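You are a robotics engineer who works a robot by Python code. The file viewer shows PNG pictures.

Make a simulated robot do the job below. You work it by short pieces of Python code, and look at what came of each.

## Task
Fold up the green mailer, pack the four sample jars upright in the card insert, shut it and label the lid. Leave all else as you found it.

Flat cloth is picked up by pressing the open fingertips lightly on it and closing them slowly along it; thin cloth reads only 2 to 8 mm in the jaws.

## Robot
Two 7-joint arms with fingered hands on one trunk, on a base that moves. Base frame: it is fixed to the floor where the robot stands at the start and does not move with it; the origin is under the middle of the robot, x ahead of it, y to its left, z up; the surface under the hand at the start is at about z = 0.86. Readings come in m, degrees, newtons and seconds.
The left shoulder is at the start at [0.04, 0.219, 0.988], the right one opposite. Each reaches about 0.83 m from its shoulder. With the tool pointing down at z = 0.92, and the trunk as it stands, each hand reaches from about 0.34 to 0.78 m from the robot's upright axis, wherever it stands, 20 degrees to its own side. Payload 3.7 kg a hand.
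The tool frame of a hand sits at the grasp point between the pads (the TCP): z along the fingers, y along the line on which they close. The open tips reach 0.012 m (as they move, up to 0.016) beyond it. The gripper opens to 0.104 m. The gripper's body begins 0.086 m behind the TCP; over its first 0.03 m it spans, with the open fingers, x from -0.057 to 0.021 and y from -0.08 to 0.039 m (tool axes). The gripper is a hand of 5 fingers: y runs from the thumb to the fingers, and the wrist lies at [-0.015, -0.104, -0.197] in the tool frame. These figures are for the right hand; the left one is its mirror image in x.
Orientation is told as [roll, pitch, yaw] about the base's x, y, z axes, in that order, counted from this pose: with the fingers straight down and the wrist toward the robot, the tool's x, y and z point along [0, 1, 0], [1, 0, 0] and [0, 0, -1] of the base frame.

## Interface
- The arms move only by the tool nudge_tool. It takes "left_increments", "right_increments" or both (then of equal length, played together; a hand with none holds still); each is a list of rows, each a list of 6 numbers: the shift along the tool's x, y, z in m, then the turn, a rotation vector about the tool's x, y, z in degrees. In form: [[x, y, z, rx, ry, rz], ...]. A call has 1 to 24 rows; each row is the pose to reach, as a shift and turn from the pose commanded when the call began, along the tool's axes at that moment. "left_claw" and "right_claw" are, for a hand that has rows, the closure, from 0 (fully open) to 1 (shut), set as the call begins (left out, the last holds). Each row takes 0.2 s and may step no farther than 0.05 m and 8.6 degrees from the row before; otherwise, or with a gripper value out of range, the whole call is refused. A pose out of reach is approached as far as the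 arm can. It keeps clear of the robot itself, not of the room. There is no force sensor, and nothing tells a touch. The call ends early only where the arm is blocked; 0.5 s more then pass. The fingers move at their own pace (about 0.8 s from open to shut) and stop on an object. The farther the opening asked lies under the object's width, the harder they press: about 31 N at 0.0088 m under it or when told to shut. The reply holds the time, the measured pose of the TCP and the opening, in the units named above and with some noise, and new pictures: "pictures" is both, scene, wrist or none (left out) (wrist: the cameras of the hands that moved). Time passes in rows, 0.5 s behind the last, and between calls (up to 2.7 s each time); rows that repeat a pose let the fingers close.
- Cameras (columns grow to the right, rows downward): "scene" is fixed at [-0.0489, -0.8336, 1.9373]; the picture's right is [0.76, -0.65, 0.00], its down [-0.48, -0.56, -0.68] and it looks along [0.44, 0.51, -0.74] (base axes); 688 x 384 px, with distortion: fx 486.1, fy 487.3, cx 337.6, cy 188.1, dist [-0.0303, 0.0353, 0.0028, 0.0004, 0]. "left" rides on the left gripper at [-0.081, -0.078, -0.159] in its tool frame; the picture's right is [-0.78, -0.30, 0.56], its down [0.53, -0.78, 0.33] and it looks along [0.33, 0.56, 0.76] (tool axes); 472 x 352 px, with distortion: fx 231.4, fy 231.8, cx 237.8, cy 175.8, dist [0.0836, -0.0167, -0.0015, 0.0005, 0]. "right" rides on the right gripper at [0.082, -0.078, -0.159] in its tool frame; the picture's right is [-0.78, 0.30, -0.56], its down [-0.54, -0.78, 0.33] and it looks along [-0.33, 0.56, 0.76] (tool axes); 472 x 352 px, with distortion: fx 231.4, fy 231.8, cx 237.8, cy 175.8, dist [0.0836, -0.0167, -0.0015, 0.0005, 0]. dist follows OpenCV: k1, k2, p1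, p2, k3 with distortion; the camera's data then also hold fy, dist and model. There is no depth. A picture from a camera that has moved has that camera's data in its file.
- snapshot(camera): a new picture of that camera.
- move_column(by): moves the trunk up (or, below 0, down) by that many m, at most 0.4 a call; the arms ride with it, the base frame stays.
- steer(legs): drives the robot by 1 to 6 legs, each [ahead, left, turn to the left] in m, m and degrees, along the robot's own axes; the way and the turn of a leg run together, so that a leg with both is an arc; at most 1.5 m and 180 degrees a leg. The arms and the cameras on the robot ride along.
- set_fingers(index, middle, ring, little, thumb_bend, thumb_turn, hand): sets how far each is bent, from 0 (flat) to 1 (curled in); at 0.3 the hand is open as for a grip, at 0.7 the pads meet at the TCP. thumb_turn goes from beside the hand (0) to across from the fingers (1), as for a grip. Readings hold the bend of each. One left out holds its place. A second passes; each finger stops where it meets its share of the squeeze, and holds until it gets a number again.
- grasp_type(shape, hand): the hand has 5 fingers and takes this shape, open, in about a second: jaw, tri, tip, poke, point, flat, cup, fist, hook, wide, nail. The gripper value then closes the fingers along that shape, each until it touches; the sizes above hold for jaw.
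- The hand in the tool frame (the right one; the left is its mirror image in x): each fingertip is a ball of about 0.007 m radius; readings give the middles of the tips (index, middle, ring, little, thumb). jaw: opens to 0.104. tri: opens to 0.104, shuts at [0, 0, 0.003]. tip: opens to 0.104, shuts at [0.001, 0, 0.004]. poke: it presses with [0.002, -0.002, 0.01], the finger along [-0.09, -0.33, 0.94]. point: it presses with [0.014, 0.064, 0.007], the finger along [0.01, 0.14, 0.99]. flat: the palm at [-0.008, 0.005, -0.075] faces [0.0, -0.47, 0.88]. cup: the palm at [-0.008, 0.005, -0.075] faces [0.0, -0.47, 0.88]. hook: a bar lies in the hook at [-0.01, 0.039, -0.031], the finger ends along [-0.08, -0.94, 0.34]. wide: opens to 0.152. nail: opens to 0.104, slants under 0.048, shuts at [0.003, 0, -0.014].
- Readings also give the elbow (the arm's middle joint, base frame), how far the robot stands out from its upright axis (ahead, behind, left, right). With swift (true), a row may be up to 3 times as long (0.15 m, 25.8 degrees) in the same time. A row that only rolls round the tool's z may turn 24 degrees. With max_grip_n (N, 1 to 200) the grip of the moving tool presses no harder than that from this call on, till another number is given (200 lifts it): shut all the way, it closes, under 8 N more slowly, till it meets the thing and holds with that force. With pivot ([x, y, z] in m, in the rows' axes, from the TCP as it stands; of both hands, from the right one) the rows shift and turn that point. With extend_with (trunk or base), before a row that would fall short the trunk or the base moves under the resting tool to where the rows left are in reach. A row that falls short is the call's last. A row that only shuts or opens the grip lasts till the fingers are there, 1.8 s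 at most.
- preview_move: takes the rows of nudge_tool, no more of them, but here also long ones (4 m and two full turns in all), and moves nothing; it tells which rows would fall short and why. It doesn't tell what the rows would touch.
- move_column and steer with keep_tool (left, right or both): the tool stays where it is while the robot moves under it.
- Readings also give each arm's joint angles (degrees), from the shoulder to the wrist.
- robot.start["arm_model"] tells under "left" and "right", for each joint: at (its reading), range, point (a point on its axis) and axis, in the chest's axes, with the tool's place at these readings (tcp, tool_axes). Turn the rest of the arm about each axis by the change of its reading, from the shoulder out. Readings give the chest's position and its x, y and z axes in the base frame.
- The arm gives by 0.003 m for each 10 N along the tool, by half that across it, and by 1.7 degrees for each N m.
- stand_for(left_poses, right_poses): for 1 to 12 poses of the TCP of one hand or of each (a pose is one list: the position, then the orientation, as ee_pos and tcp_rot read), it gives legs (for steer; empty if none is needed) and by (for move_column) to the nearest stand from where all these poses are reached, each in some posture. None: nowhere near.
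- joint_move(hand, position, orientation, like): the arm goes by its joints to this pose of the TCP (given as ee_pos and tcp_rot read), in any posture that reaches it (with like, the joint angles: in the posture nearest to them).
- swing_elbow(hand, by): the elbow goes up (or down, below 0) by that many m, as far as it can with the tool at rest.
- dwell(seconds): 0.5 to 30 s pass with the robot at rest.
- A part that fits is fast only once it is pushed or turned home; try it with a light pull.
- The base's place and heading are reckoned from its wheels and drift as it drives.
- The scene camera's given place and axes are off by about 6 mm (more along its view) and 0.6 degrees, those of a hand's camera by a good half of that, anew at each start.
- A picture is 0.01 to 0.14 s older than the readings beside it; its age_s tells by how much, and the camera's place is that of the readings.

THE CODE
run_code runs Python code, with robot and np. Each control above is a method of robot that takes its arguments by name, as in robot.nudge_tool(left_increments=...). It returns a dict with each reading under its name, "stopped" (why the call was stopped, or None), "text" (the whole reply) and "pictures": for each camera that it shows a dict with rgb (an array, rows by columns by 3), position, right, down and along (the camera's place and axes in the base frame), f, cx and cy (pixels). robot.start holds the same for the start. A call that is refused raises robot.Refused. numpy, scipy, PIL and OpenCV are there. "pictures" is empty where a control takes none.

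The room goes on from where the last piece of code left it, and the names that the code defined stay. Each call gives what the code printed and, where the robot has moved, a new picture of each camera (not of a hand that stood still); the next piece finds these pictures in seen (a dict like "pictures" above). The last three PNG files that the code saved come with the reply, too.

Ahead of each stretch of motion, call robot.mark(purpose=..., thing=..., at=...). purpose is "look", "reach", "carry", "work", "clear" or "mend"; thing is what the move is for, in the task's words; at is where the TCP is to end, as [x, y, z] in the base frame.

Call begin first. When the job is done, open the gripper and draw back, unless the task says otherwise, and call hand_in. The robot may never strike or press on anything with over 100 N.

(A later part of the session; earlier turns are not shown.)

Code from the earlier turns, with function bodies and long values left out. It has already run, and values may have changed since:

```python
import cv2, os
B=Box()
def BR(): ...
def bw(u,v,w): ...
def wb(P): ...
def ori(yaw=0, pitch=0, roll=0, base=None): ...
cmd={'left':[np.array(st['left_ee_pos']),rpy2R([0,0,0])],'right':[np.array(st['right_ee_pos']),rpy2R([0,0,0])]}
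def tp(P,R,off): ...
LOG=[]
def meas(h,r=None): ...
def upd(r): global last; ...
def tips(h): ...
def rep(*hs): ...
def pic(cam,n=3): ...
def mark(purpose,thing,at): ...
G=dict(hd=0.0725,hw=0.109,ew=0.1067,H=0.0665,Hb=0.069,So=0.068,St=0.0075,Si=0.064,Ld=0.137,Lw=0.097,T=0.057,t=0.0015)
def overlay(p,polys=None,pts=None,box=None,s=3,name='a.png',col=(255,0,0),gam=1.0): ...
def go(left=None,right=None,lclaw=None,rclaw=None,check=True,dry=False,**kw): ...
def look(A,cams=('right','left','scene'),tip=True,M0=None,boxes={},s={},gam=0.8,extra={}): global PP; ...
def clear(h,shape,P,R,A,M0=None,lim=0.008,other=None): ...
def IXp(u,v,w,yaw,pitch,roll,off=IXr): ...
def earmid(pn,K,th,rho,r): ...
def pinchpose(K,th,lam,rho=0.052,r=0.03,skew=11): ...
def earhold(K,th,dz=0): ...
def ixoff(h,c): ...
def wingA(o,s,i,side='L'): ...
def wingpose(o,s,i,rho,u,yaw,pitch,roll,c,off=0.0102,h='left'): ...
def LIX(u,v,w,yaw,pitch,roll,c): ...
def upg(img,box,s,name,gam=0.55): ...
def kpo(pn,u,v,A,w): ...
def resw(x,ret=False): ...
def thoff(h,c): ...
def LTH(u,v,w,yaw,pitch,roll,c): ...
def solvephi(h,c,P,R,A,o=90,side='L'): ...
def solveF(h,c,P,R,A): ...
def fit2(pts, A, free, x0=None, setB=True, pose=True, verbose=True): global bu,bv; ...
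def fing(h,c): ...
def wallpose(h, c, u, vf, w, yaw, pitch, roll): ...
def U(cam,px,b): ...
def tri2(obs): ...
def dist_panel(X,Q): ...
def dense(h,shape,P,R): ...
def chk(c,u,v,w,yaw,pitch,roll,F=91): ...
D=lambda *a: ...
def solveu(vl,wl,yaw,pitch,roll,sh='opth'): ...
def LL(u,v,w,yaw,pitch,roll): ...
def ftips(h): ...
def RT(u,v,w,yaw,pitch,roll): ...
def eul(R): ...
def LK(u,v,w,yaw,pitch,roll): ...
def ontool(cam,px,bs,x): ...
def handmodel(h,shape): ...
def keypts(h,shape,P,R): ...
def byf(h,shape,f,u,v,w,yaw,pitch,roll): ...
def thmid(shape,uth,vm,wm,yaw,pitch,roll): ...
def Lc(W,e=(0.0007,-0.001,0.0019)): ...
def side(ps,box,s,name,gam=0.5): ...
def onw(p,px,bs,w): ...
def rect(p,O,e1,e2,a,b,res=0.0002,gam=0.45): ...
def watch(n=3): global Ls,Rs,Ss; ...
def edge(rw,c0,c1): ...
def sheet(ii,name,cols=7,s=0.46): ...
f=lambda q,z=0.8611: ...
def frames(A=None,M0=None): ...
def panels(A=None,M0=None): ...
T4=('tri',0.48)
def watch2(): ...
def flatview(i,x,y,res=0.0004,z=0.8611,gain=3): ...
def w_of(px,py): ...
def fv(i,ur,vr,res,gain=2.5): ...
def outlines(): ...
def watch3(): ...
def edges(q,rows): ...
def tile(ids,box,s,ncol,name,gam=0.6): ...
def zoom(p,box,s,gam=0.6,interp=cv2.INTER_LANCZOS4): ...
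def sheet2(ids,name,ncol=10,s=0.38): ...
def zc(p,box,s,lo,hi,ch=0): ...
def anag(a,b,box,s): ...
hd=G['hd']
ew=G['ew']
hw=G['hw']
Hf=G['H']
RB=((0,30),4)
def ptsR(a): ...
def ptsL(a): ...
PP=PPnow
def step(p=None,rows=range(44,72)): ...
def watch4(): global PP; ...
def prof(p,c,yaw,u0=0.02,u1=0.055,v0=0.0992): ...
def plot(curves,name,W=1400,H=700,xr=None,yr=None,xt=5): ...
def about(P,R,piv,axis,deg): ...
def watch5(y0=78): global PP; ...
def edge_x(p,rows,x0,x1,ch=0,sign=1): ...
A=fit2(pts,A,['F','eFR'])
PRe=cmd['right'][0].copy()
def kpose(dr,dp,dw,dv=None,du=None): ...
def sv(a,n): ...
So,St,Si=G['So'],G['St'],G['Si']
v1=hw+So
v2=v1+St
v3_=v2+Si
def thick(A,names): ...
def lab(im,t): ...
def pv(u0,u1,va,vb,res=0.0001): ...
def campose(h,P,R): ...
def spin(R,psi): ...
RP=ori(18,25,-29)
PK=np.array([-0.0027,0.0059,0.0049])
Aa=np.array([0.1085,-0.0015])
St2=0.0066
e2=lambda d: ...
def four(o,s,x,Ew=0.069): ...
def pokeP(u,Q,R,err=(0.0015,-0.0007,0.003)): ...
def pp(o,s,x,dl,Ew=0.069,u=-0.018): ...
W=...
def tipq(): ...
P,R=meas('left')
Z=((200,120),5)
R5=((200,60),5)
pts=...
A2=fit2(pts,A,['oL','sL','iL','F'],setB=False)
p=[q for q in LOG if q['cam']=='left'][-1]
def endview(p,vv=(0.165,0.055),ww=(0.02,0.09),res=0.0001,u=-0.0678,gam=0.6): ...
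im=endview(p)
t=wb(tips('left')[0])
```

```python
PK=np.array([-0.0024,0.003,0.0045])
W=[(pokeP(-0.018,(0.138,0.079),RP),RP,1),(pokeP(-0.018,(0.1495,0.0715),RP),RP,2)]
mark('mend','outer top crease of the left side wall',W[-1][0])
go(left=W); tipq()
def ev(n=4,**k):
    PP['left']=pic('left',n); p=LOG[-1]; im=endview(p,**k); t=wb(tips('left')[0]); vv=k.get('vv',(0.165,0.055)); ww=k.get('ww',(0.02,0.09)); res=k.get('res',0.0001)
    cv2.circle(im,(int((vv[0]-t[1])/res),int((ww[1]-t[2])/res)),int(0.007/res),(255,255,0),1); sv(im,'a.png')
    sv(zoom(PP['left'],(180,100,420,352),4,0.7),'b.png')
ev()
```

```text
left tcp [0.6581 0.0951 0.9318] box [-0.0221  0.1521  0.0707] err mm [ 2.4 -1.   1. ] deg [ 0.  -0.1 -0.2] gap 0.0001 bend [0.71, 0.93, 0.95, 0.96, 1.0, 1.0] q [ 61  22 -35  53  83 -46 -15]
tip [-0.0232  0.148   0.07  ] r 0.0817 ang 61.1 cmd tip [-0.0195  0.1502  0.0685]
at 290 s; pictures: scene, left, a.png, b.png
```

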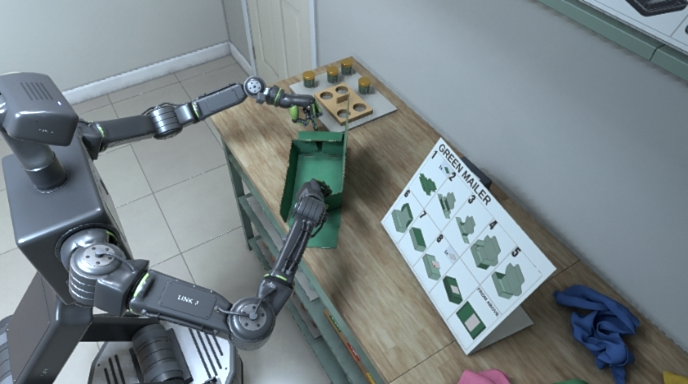

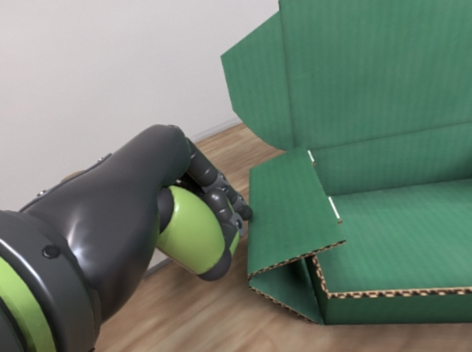

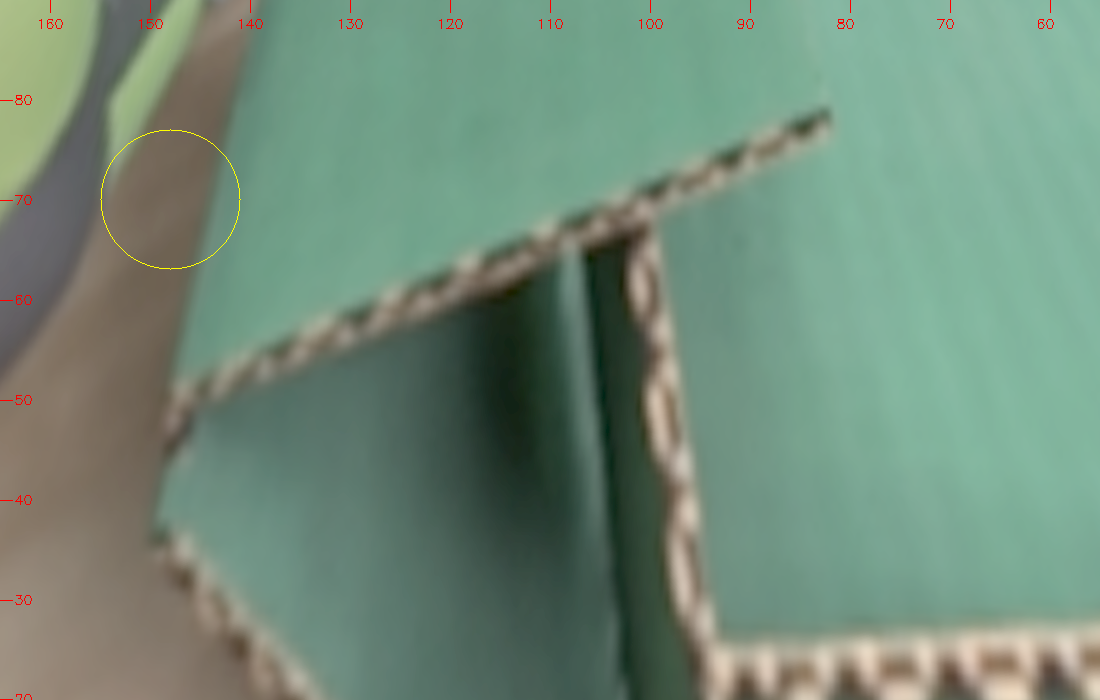

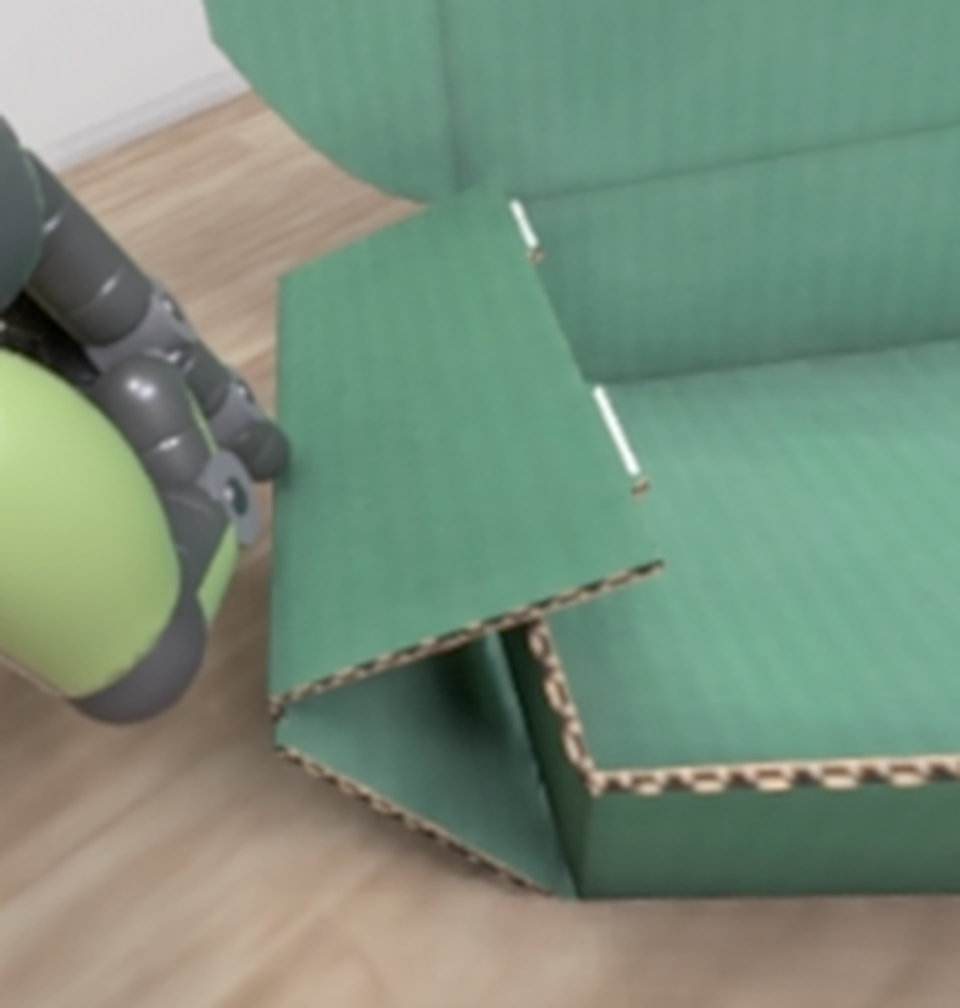

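```python
PP['right']=pic('right',4); sv(zoom(PP['right'],(0,30,340,352),4,0.8),'a.png')
Z=((180,100),4)
G['St']=0.0066; St=G['St']; v2=v1+St; v3_=v2+Si
ptsl=[('left','iL',-0.0652,v3_,-0.003,(661,564),Z),('left','iL',-0.0678,v2,-0.003,(271,703),Z),('left','iL',0.0678,v2,-0.003,(280,276),Z),('left','iL',0.0652,v3_,-0.003,(495,181),Z),
('left','oL',-0.0722,v1,-0.0015,(277,750),Z),('left','oL',-0.0722,hw,-0.0015,(567,897),Z),('left','F',-hd-Hf,ew,-0.0015,(595,784),Z),('left','lid',hd+G['Hb'],0.0965,0,(457,197),Z)]
A2=fit2(ptsl,A,['oL','sL','iL','F'],setB=False)
```

```text
d [-2. -2.] 1.94 {'oL': np.float64(50.3), 'sL': np.float64(53.4), 'iL': np.float64(58.5), 'F': np.float64(74.8)} res [0.5 1.9 1.4 1.  0.4 1.5 0.1 5.6] B [ 0.5664 -0.0282  0.8611] -44.9
at 290 s; pictures: a.png
```

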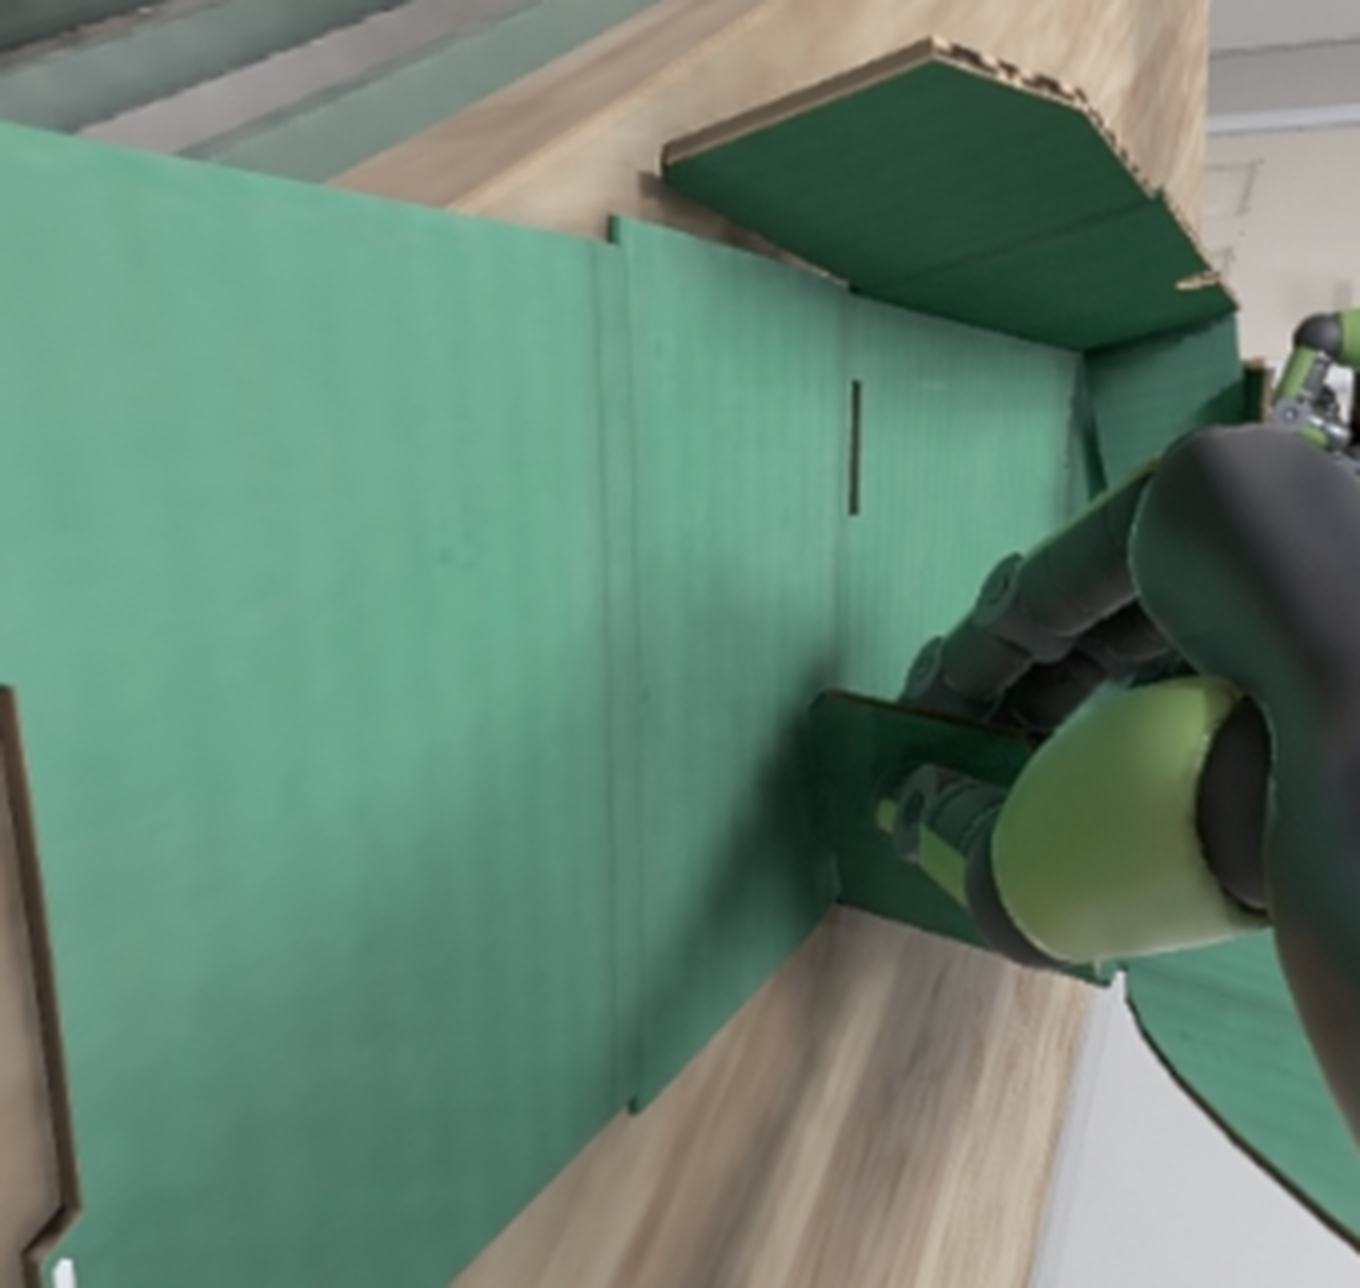

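```python
def ptsR2(slot0=None,slot1=None,of=None,ob=None,br=None,fr=None,fl_=None,Ftl=None):
    o=[]
    if slot0: o.append(('right','base',-0.053,-0.1010,0,slot0,RB))
    if slot1: o.append(('right','base',-0.023,-0.1010,0,slot1,RB))
    if of: o.append(('right','oR',-0.0722,-hw-So,0,of,RB))
    if ob: o.append(('right','oR',0.0722,-hw-So,0,ob,RB))
    if br: o.append(('right','base',0.0722,-hw,0,br,RB))
    if fr: o.append(('right','base',-0.0722,-hw,0,fr,RB))
    if fl_: o.append(('right','base',-hd+0.0015,0.1035,0,fl_,RB))
    if Ftl: o.append(('right','F',-hd-Hf,ew,0,Ftl,RB))
    return o
pr=ptsR2((857,381),(853,514),(622,218),(641,1110),(836,905),(848,288),(1083,352),(1236,310))
_=fit2(pr,A,['F'],setB=False)
A2=fit2(ptsl[:-1]+pr,A,['oL','sL','iL','F'],setB=False)
A2=fit2(ptsl[:-1],A,['oL','sL','iL','F'],setB=True); A.update(A2)
p=[q for q in LOG if q['cam']=='left'][-1]
im=endview(p); t=wb(tips('left')[0]); cv2.circle(im,(int((0.165-t[1])/0.0001),int((0.09-t[2])/0.0001)),70,(255,255,0),1); sv(im,'a.png'); tipq()
```

```text
d [-5.6 -4.8] 1.91 {'F': np.float64(75.3)} res [0.9 0.9 0.6 1.5 1.5 1.6 1.5 1.6] B [ 0.5664 -0.0282  0.8611] -44.9
d [-3.7 -3.7] 1.61 {'oL': np.float64(48.5), 'sL': np.float64(50.4), 'iL': np.float64(62.6), 'F': np.float64(74.4)} res [1.4 1.9 2.  1.2 1.3 1.2 3.7 1.8 1.9 3.6 2.8 0.7 1.4 1.5 1.5] B [ 0.5664 -0.0282  0.8611] -44.9
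d [-2.9 -1.8] 1.67 {'oL': np.float64(50.3), 'sL': np.float64(50.4), 'iL': np.float64(61.2), 'F': np.float64(75.0)} res [0.8 1.7 1.3 0.7 0.6 1.5 0.3] B [ 0.5635 -0.0301  0.8611] -43.23
tip [-0.018   0.1519  0.07  ] r 0.0837 ang 58.7 cmd tip [-0.0143  0.154   0.0685]
at 290 s; pictures: a.png
```

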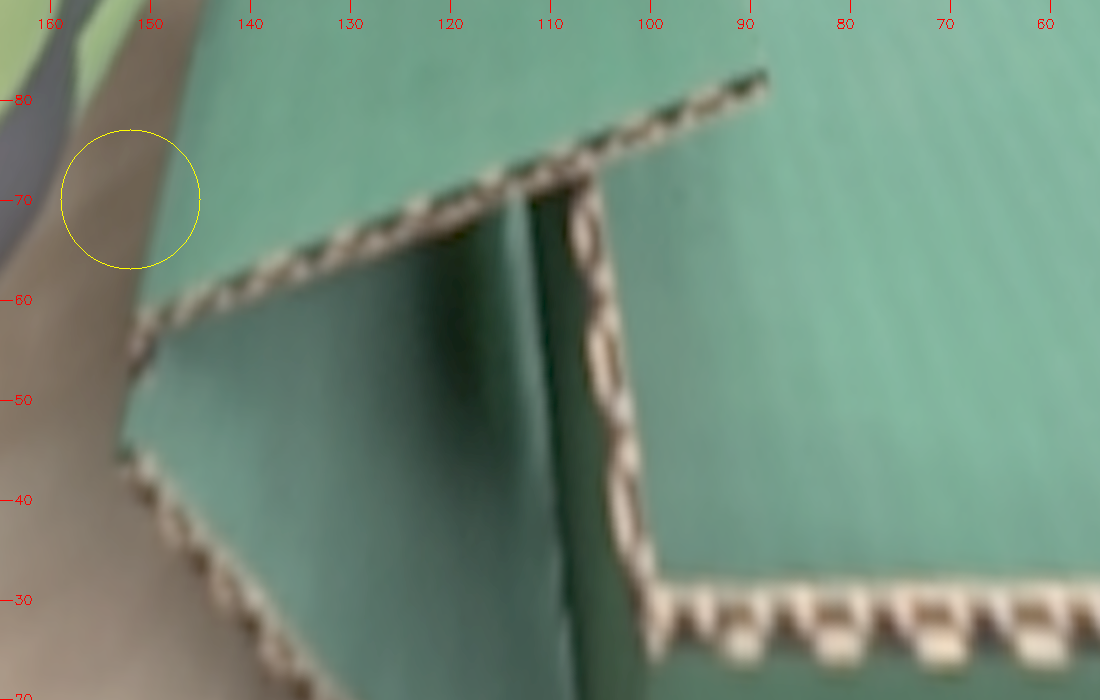

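```python
Aa=np.array([0.1075,-0.0015])
t0=wb(tips('left')[0]); P0=cmd['left'][0].copy()
def toQ(r,ang): 
    Q=Aa+r*e2(ang); return P0+D(0,Q[0]-t0[1],Q[1]-t0[2])
print(np.linalg.norm(t0[1:]-Aa))
W=[(toQ(0.0772,58.3),RP,2),(toQ(0.0770,58.6),RP,1),(toQ(0.0770,63),RP,1),(toQ(0.0770,68),RP,1),(toQ(0.0770,73),RP,1),(toQ(0.0770,77),RP,1)]
mark('work','outer top crease of the left side wall',W[-1][0])
go(left=W); tipq(); ev()
```

```text
0.08418475339360934
left tcp [0.6392 0.0754 0.9379] box [-0.0171  0.1287  0.0768] err mm [ 2.1 -1.3  3.6] deg [-0.  -0.  -0.1] gap 0.0001 bend [0.69, 0.93, 0.95, 0.96, 1.0, 1.0] q [ 59  24 -37  61  78 -44  -6]
tip [-0.011   0.1279  0.0761] r 0.0803 ang 75.3 cmd tip [-0.0143  0.1269  0.072 ]
at 292 s; pictures: scene, left, a.png, b.png
```

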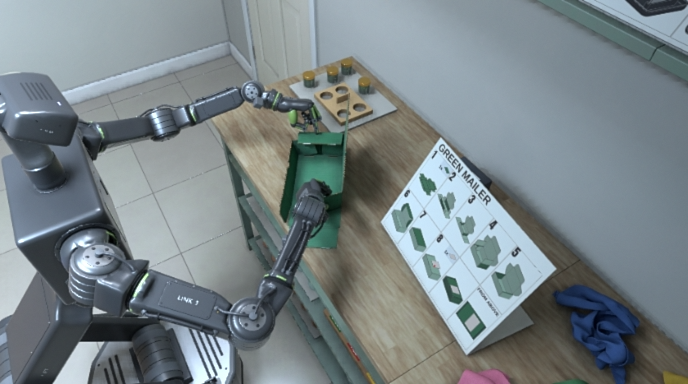

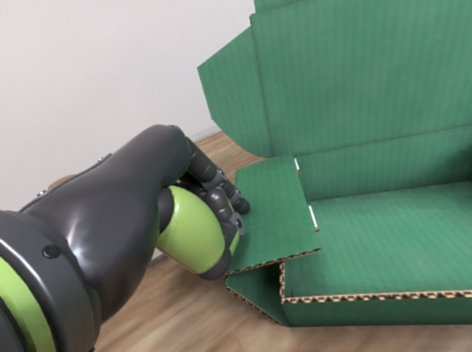

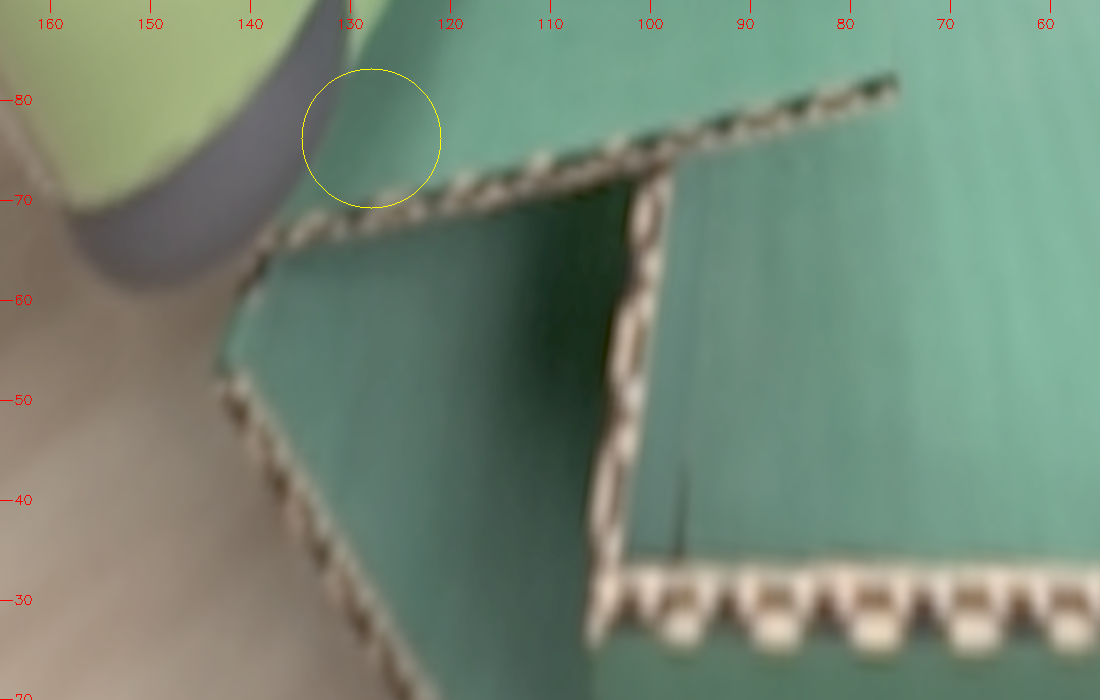

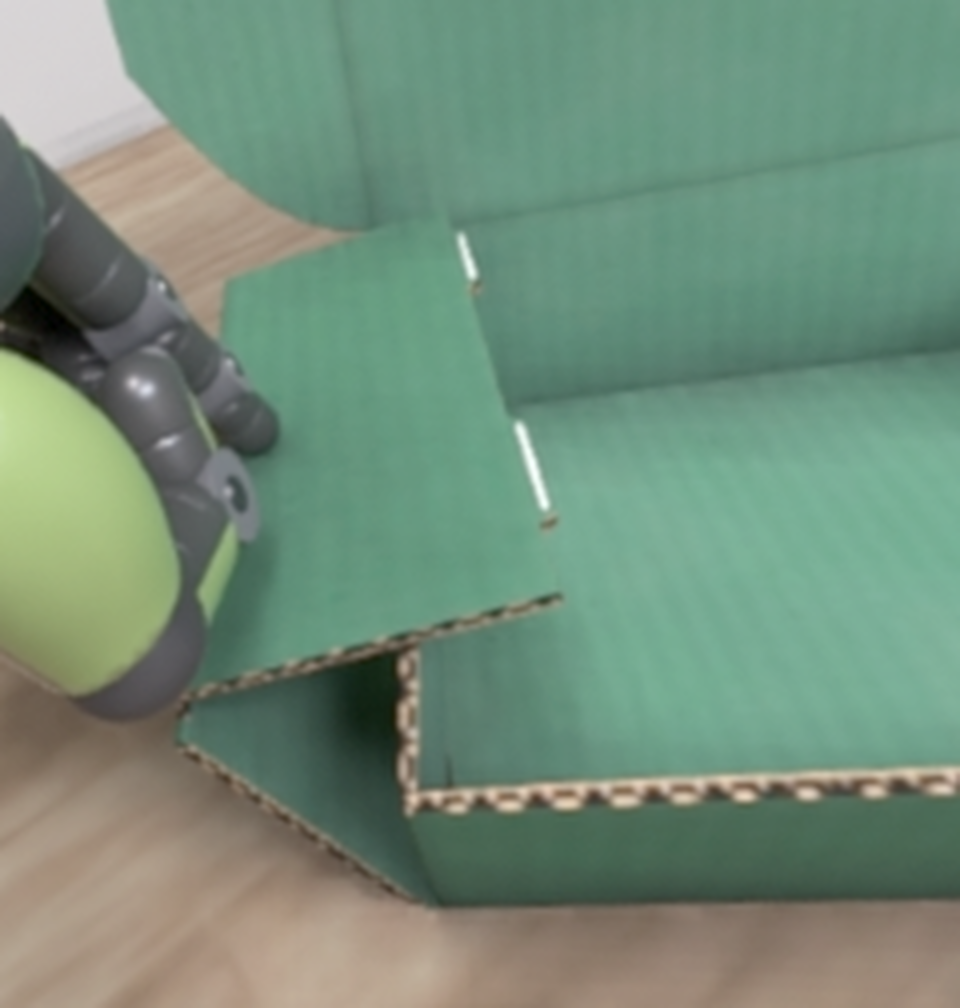

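```python
print(wb(cmd['right'][0]), wb(PRe))
Rr=cmd['right'][1]; Pr=cmd['right'][0].copy()
PRp=Pr.copy(); PRp[2]=B.c[2]+0.020
Wl=[(toQ(0.0865,73),RP,1),(toQ(0.0865,64),RP,1),(toQ(0.0845,57.6),RP,1),(toQ(0.0835,57.3),RP,1),(toQ(0.0785,57.3),RP,1),(toQ(0.0745,57.8),RP,1),(toQ(0.0735,58.5),RP,1)]
Wr=[(Pr,Rr,4),(PRp,Rr,3)]
mark('mend','outer top crease of the left side wall',Wl[-1][0])
go(left=Wl,right=Wr); tipq(); ev()
```

```text
[ 0.02376666 -0.12619541  0.0315    ] [ 0.02376666 -0.12619541  0.0315    ]
left tcp [0.654  0.095  0.9285] box [-0.0197  0.1531  0.0674] err mm [-0.5  2.1  6.5] deg [-0.1 -0.4  0.2] gap 0.0001 bend [0.7, 0.93, 0.95, 0.96, 1.0, 1.0] q [ 60  22 -35  54  82 -45 -14]
right tcp [ 0.494  -0.138   0.8894] box [ 0.0233 -0.1263  0.0283] err mm [-0.5 -0.1  8.3] deg [ 0.3 -0.4 -0.1] gap 0.0 bend [0.7, 0.71, 0.72, 0.72, 0.69, 1.0] q [ 66  44 -68  90  90 -43 -78]
tip [-0.0158  0.1501  0.0655] r 0.0794 ang 57.5 cmd tip [-0.0143  0.148   0.0596]
at 294 s; pictures: scene, right, left, a.png, b.png
```

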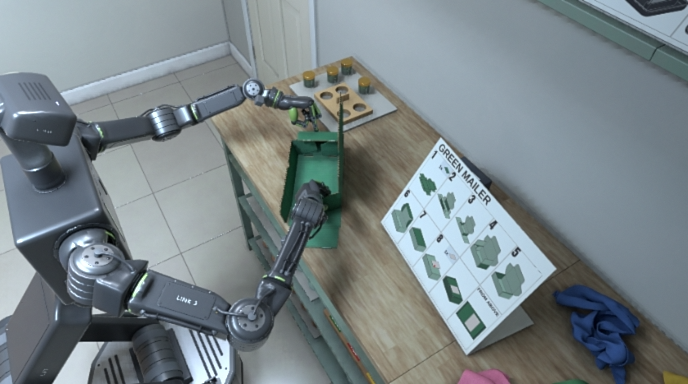

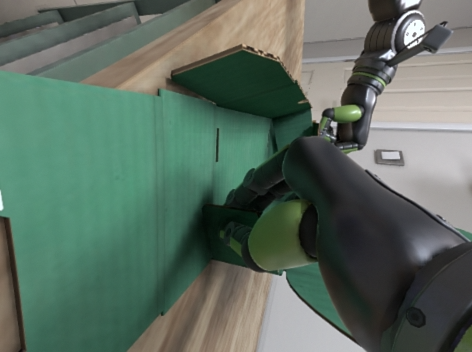

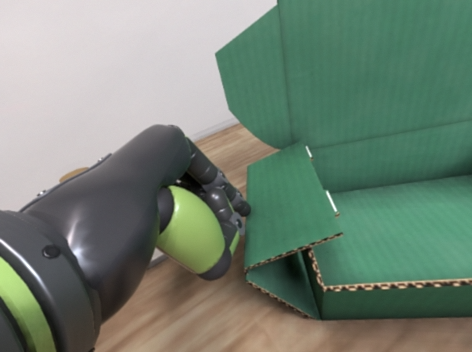

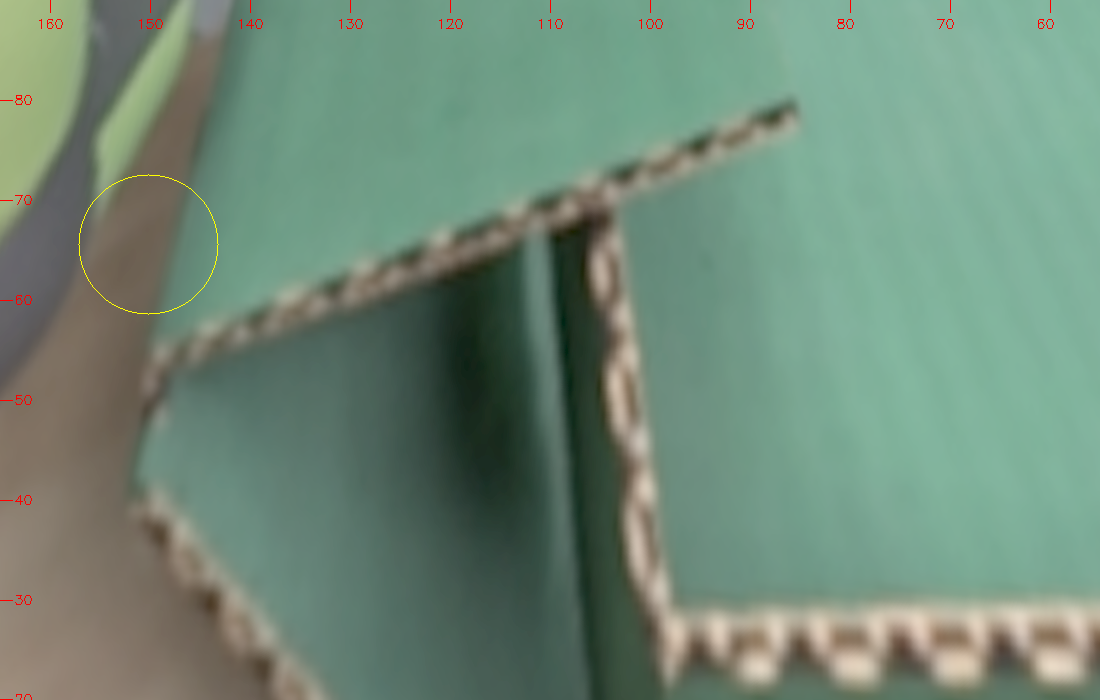

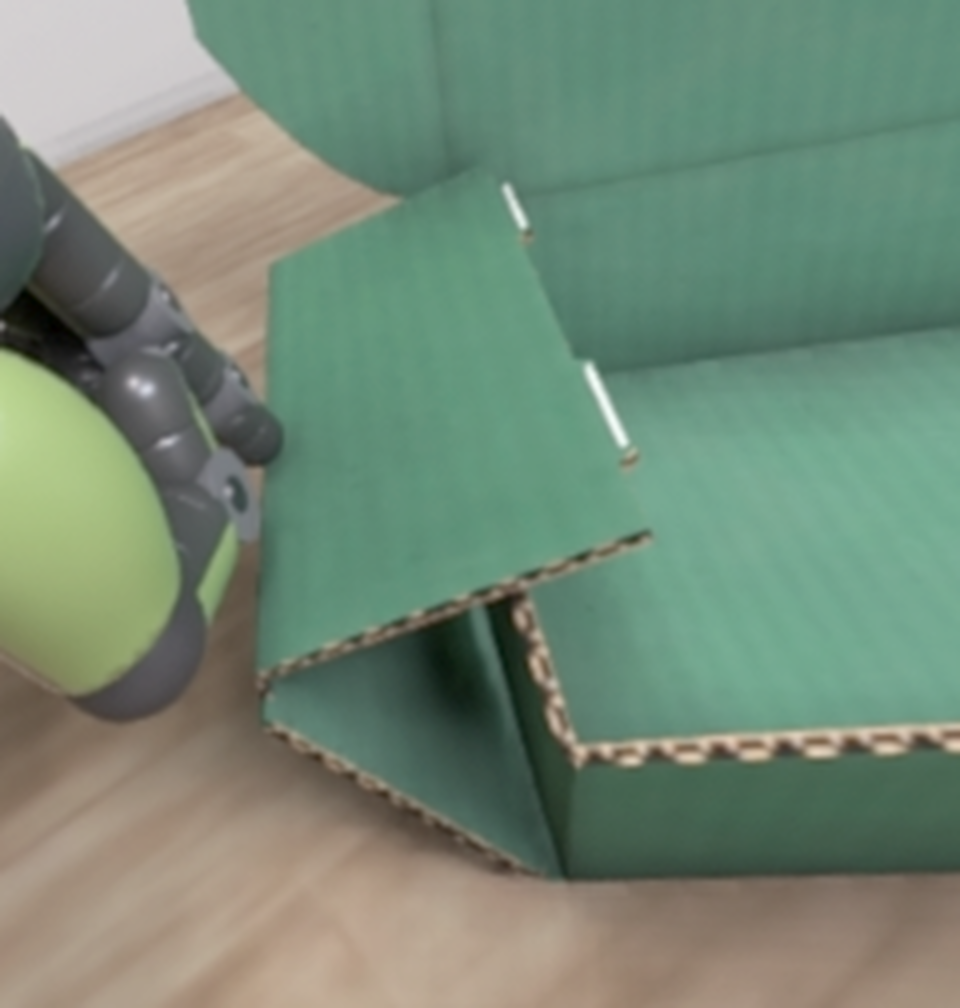

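```python
Wl=[(toQ(0.0725,62),RP,1),(toQ(0.071,66),RP,1),(toQ(0.069,70),RP,1),(toQ(0.066,73),RP,1),(toQ(0.063,75),RP,1)]
mark('work','outer top crease of the left side wall',Wl[-1][0])
go(left=Wl); tipq(); ev(); rep('right')
```

```text
left tcp [0.6417 0.0805 0.9355] box [-0.0187  0.1341  0.0744] err mm [ 0.4  5.2 15.3] deg [-0.  -1.3  0.3] gap 0.0001 bend [0.7, 0.93, 0.95, 0.96, 1.0, 1.0] q [ 58  23 -36  60  78 -43  -8]
tip [-0.0148  0.1312  0.0726] r 0.0777 ang 72.3 cmd tip [-0.0143  0.1259  0.0578]
right tcp [ 0.4939 -0.1382  0.8894] box [ 0.0233 -0.1265  0.0283] err mm [-0.4 -0.3  8.3] deg [ 0.3 -0.4 -0.1] gap 0.0 bend [0.7, 0.71, 0.72, 0.72, 0.69, 1.0] q [ 66  44 -68  89  90 -43 -79]
at 296 s; pictures: scene, left, a.png, b.png
```

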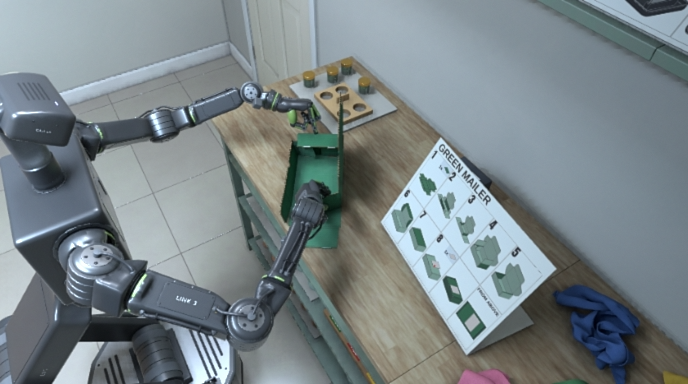

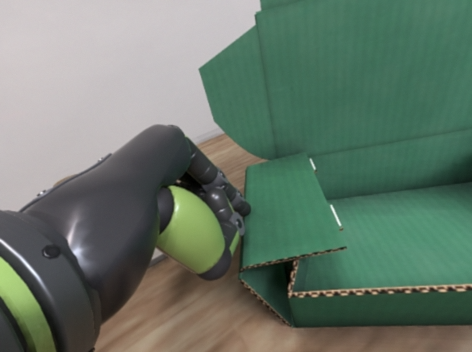

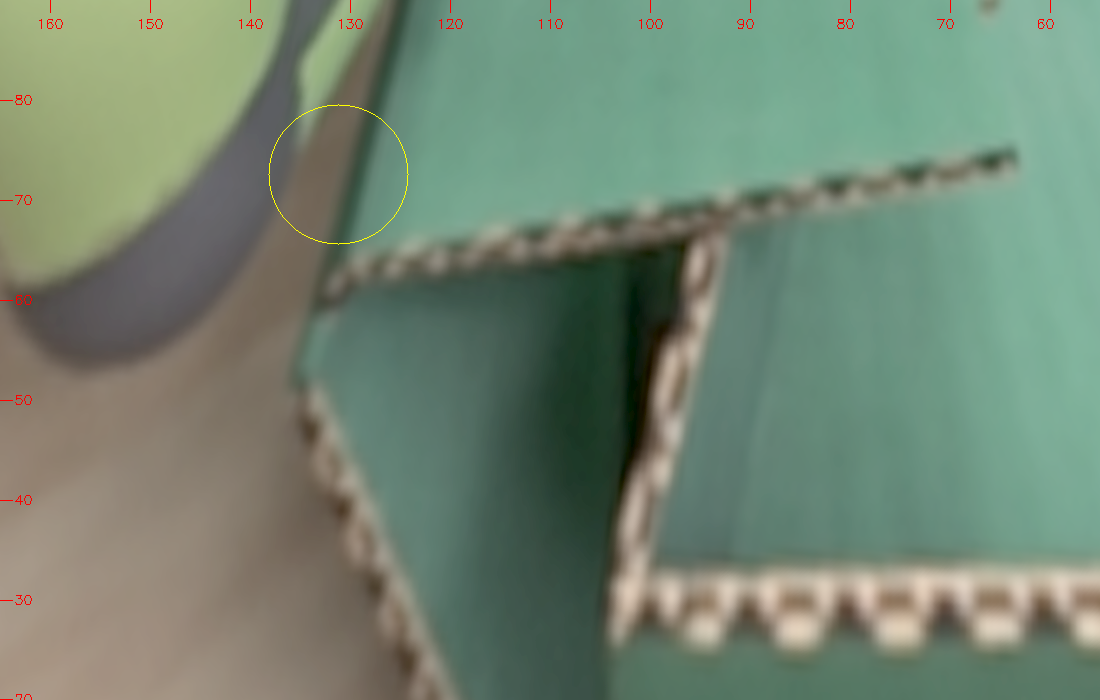

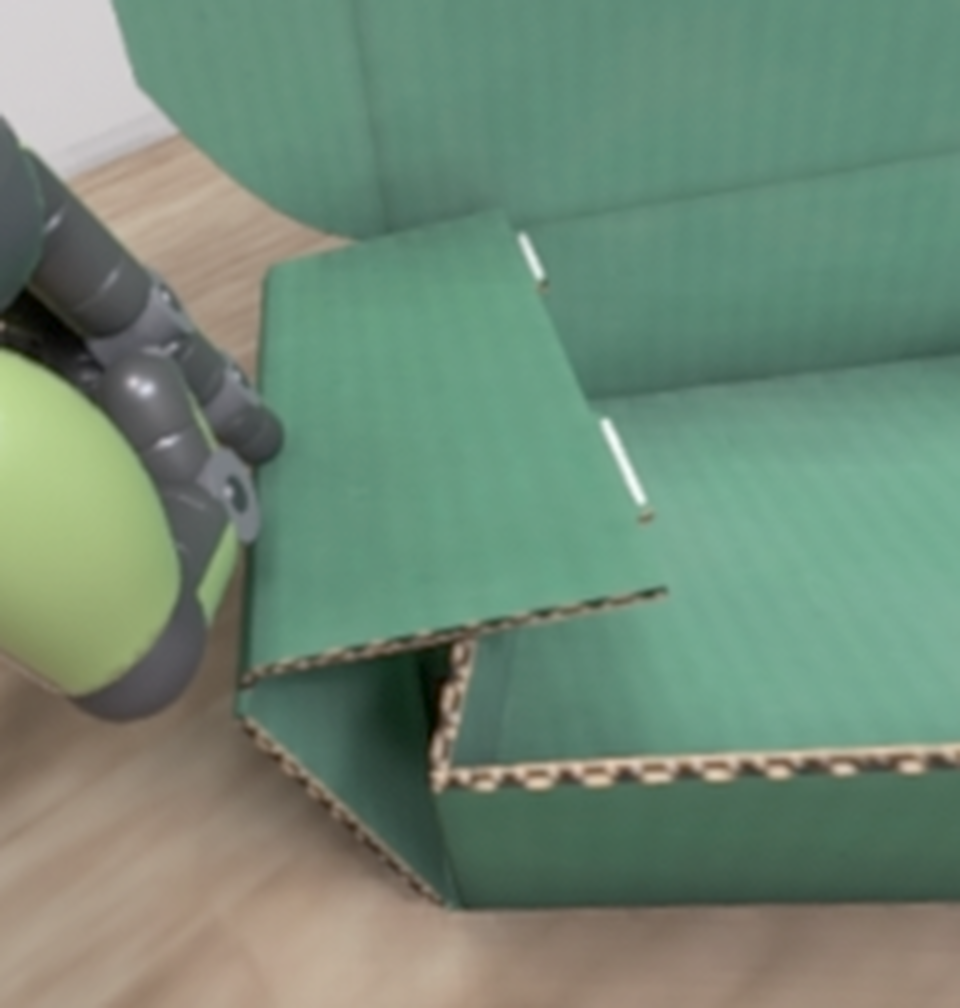

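```python
Wl=[(toQ(0.0595,76),RP,1),(toQ(0.0555,77.2),RP,1)]
go(left=Wl); tipq(); ev(8,vv=(0.15,0.1),ww=(0.04,0.08),res=0.00005); rep('right')
```

```text
left tcp [0.6397 0.08   0.9363] box [-0.0199  0.1324  0.0752] err mm [-0.7  7.5 22.9] deg [ 0.  -2.   0.5] gap 0.0001 bend [0.7, 0.93, 0.95, 0.96, 1.0, 1.0] q [ 58  23 -36  61  78 -42  -8]
tip [-0.015   0.13    0.0738] r 0.0786 ang 73.3 cmd tip [-0.0143  0.1219  0.0511]
right tcp [ 0.4938 -0.138   0.8894] box [ 0.0231 -0.1264  0.0283] err mm [-0.6 -0.2  8.3] deg [ 0.2 -0.5 -0.1] gap 0.0 bend [0.7, 0.71, 0.72, 0.72, 0.69, 1.0] q [ 66  44 -68  89  90 -43 -79]
at 297 s; pictures: scene, a.png, b.png
```

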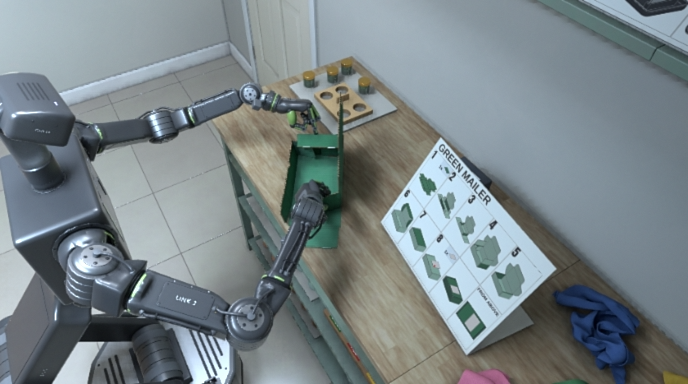

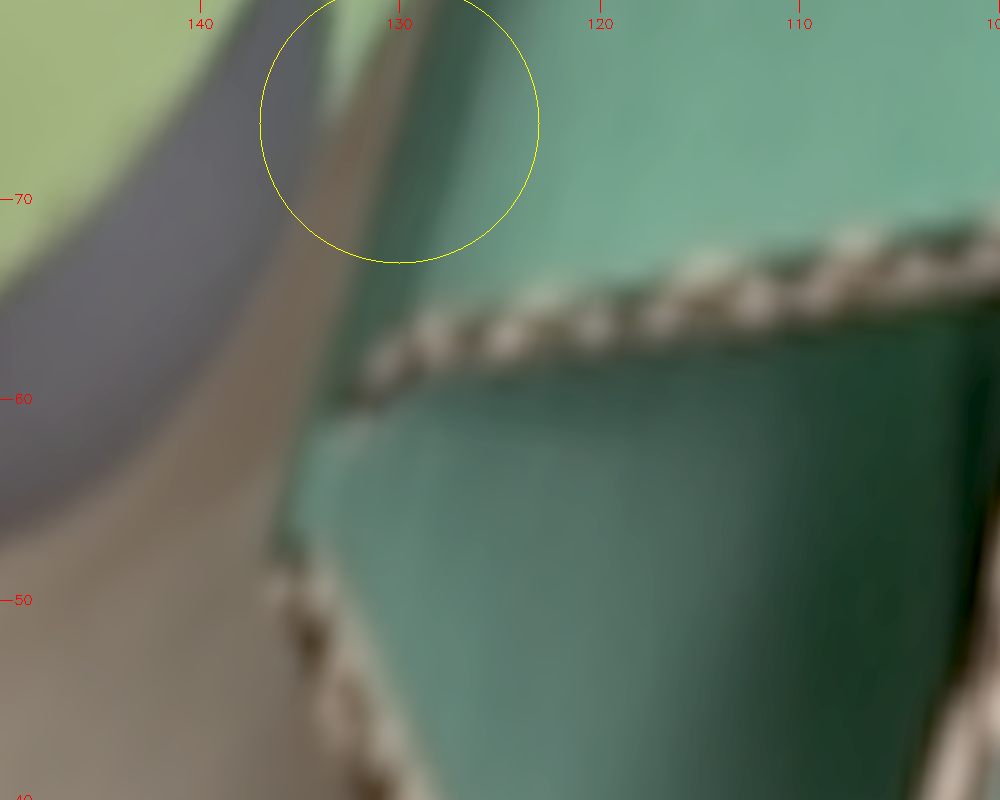

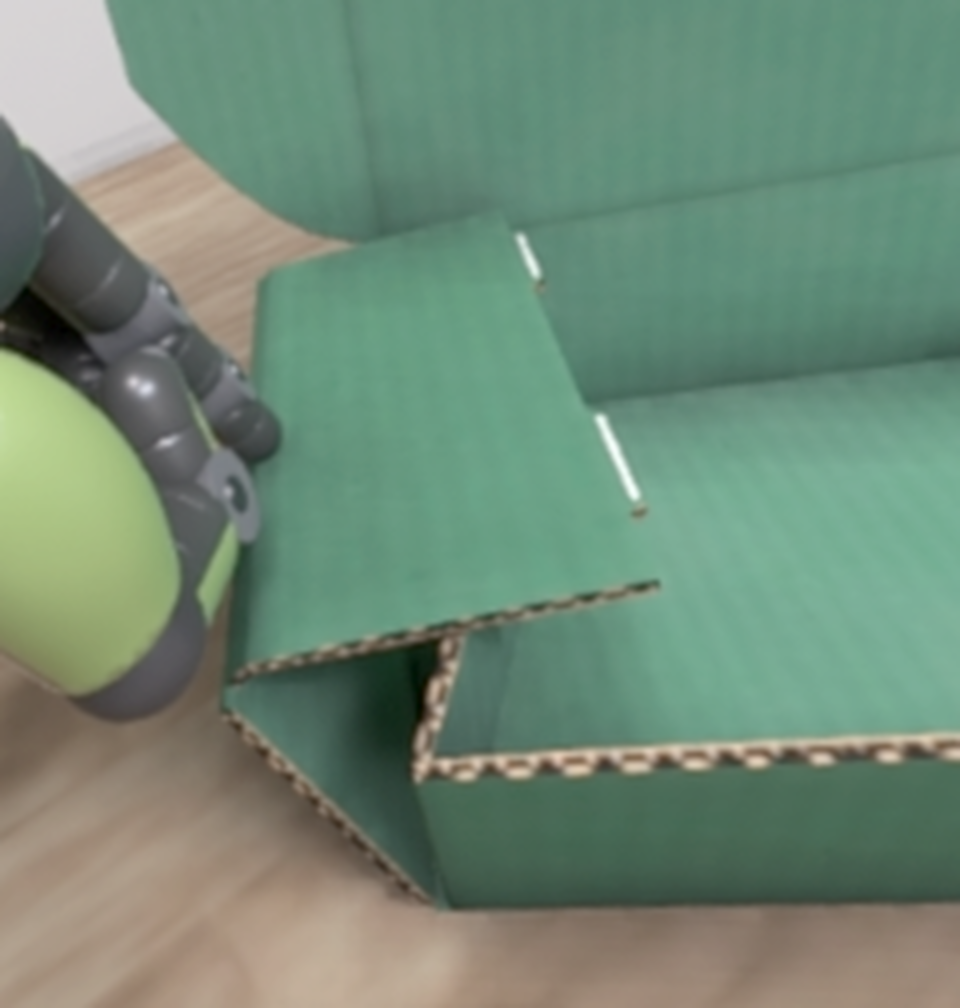

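```python
Rv=ori(14,38,-12)
Wl=[(toQ(0.068,73),RP,1),(toQ(0.079,68),RP,1),(toQ(0.090,62),RP,1),(bw(-0.035,0.200,0.072),Rv)]
Wr=[(Pr,Rr,2),(Pr,Rr,4)]
print(campose('left',*Wl[-1][:2]))
mark('clear','left side wall of the mailer',Wl[-1][0])
go(left=Wl,right=Wr); tipq(); ev(8,vv=(0.165,0.085),ww=(0.02,0.085),res=0.00007)
```

```text
[-0.18643616  0.11465724  0.15980492]
left tcp [0.6752 0.1386 0.9372] box [-0.0341  0.1994  0.0761] err mm [ 0.9 -0.6  4.1] deg [ 0.1  0.  -0. ] gap 0.0001 bend [0.71, 0.93, 0.95, 0.96, 1.0, 1.0] q [ 55  29 -37  66  72 -30 -15]
right tcp [ 0.4957 -0.139   0.8921] box [ 0.0252 -0.1258  0.031 ] err mm [ 1.4  0.4 -0.5] deg [-0.2  0.1 -0.1] gap 0.0 bend [0.7, 0.71, 0.72, 0.72, 0.69, 1.0] q [ 67  44 -68  90  91 -44 -78]
tip [-0.0316  0.1959  0.0737] r 0.116 ang 40.4 cmd tip [-0.0296  0.198   0.0708]
at 299 s; pictures: scene, right, left, a.png, b.png
```

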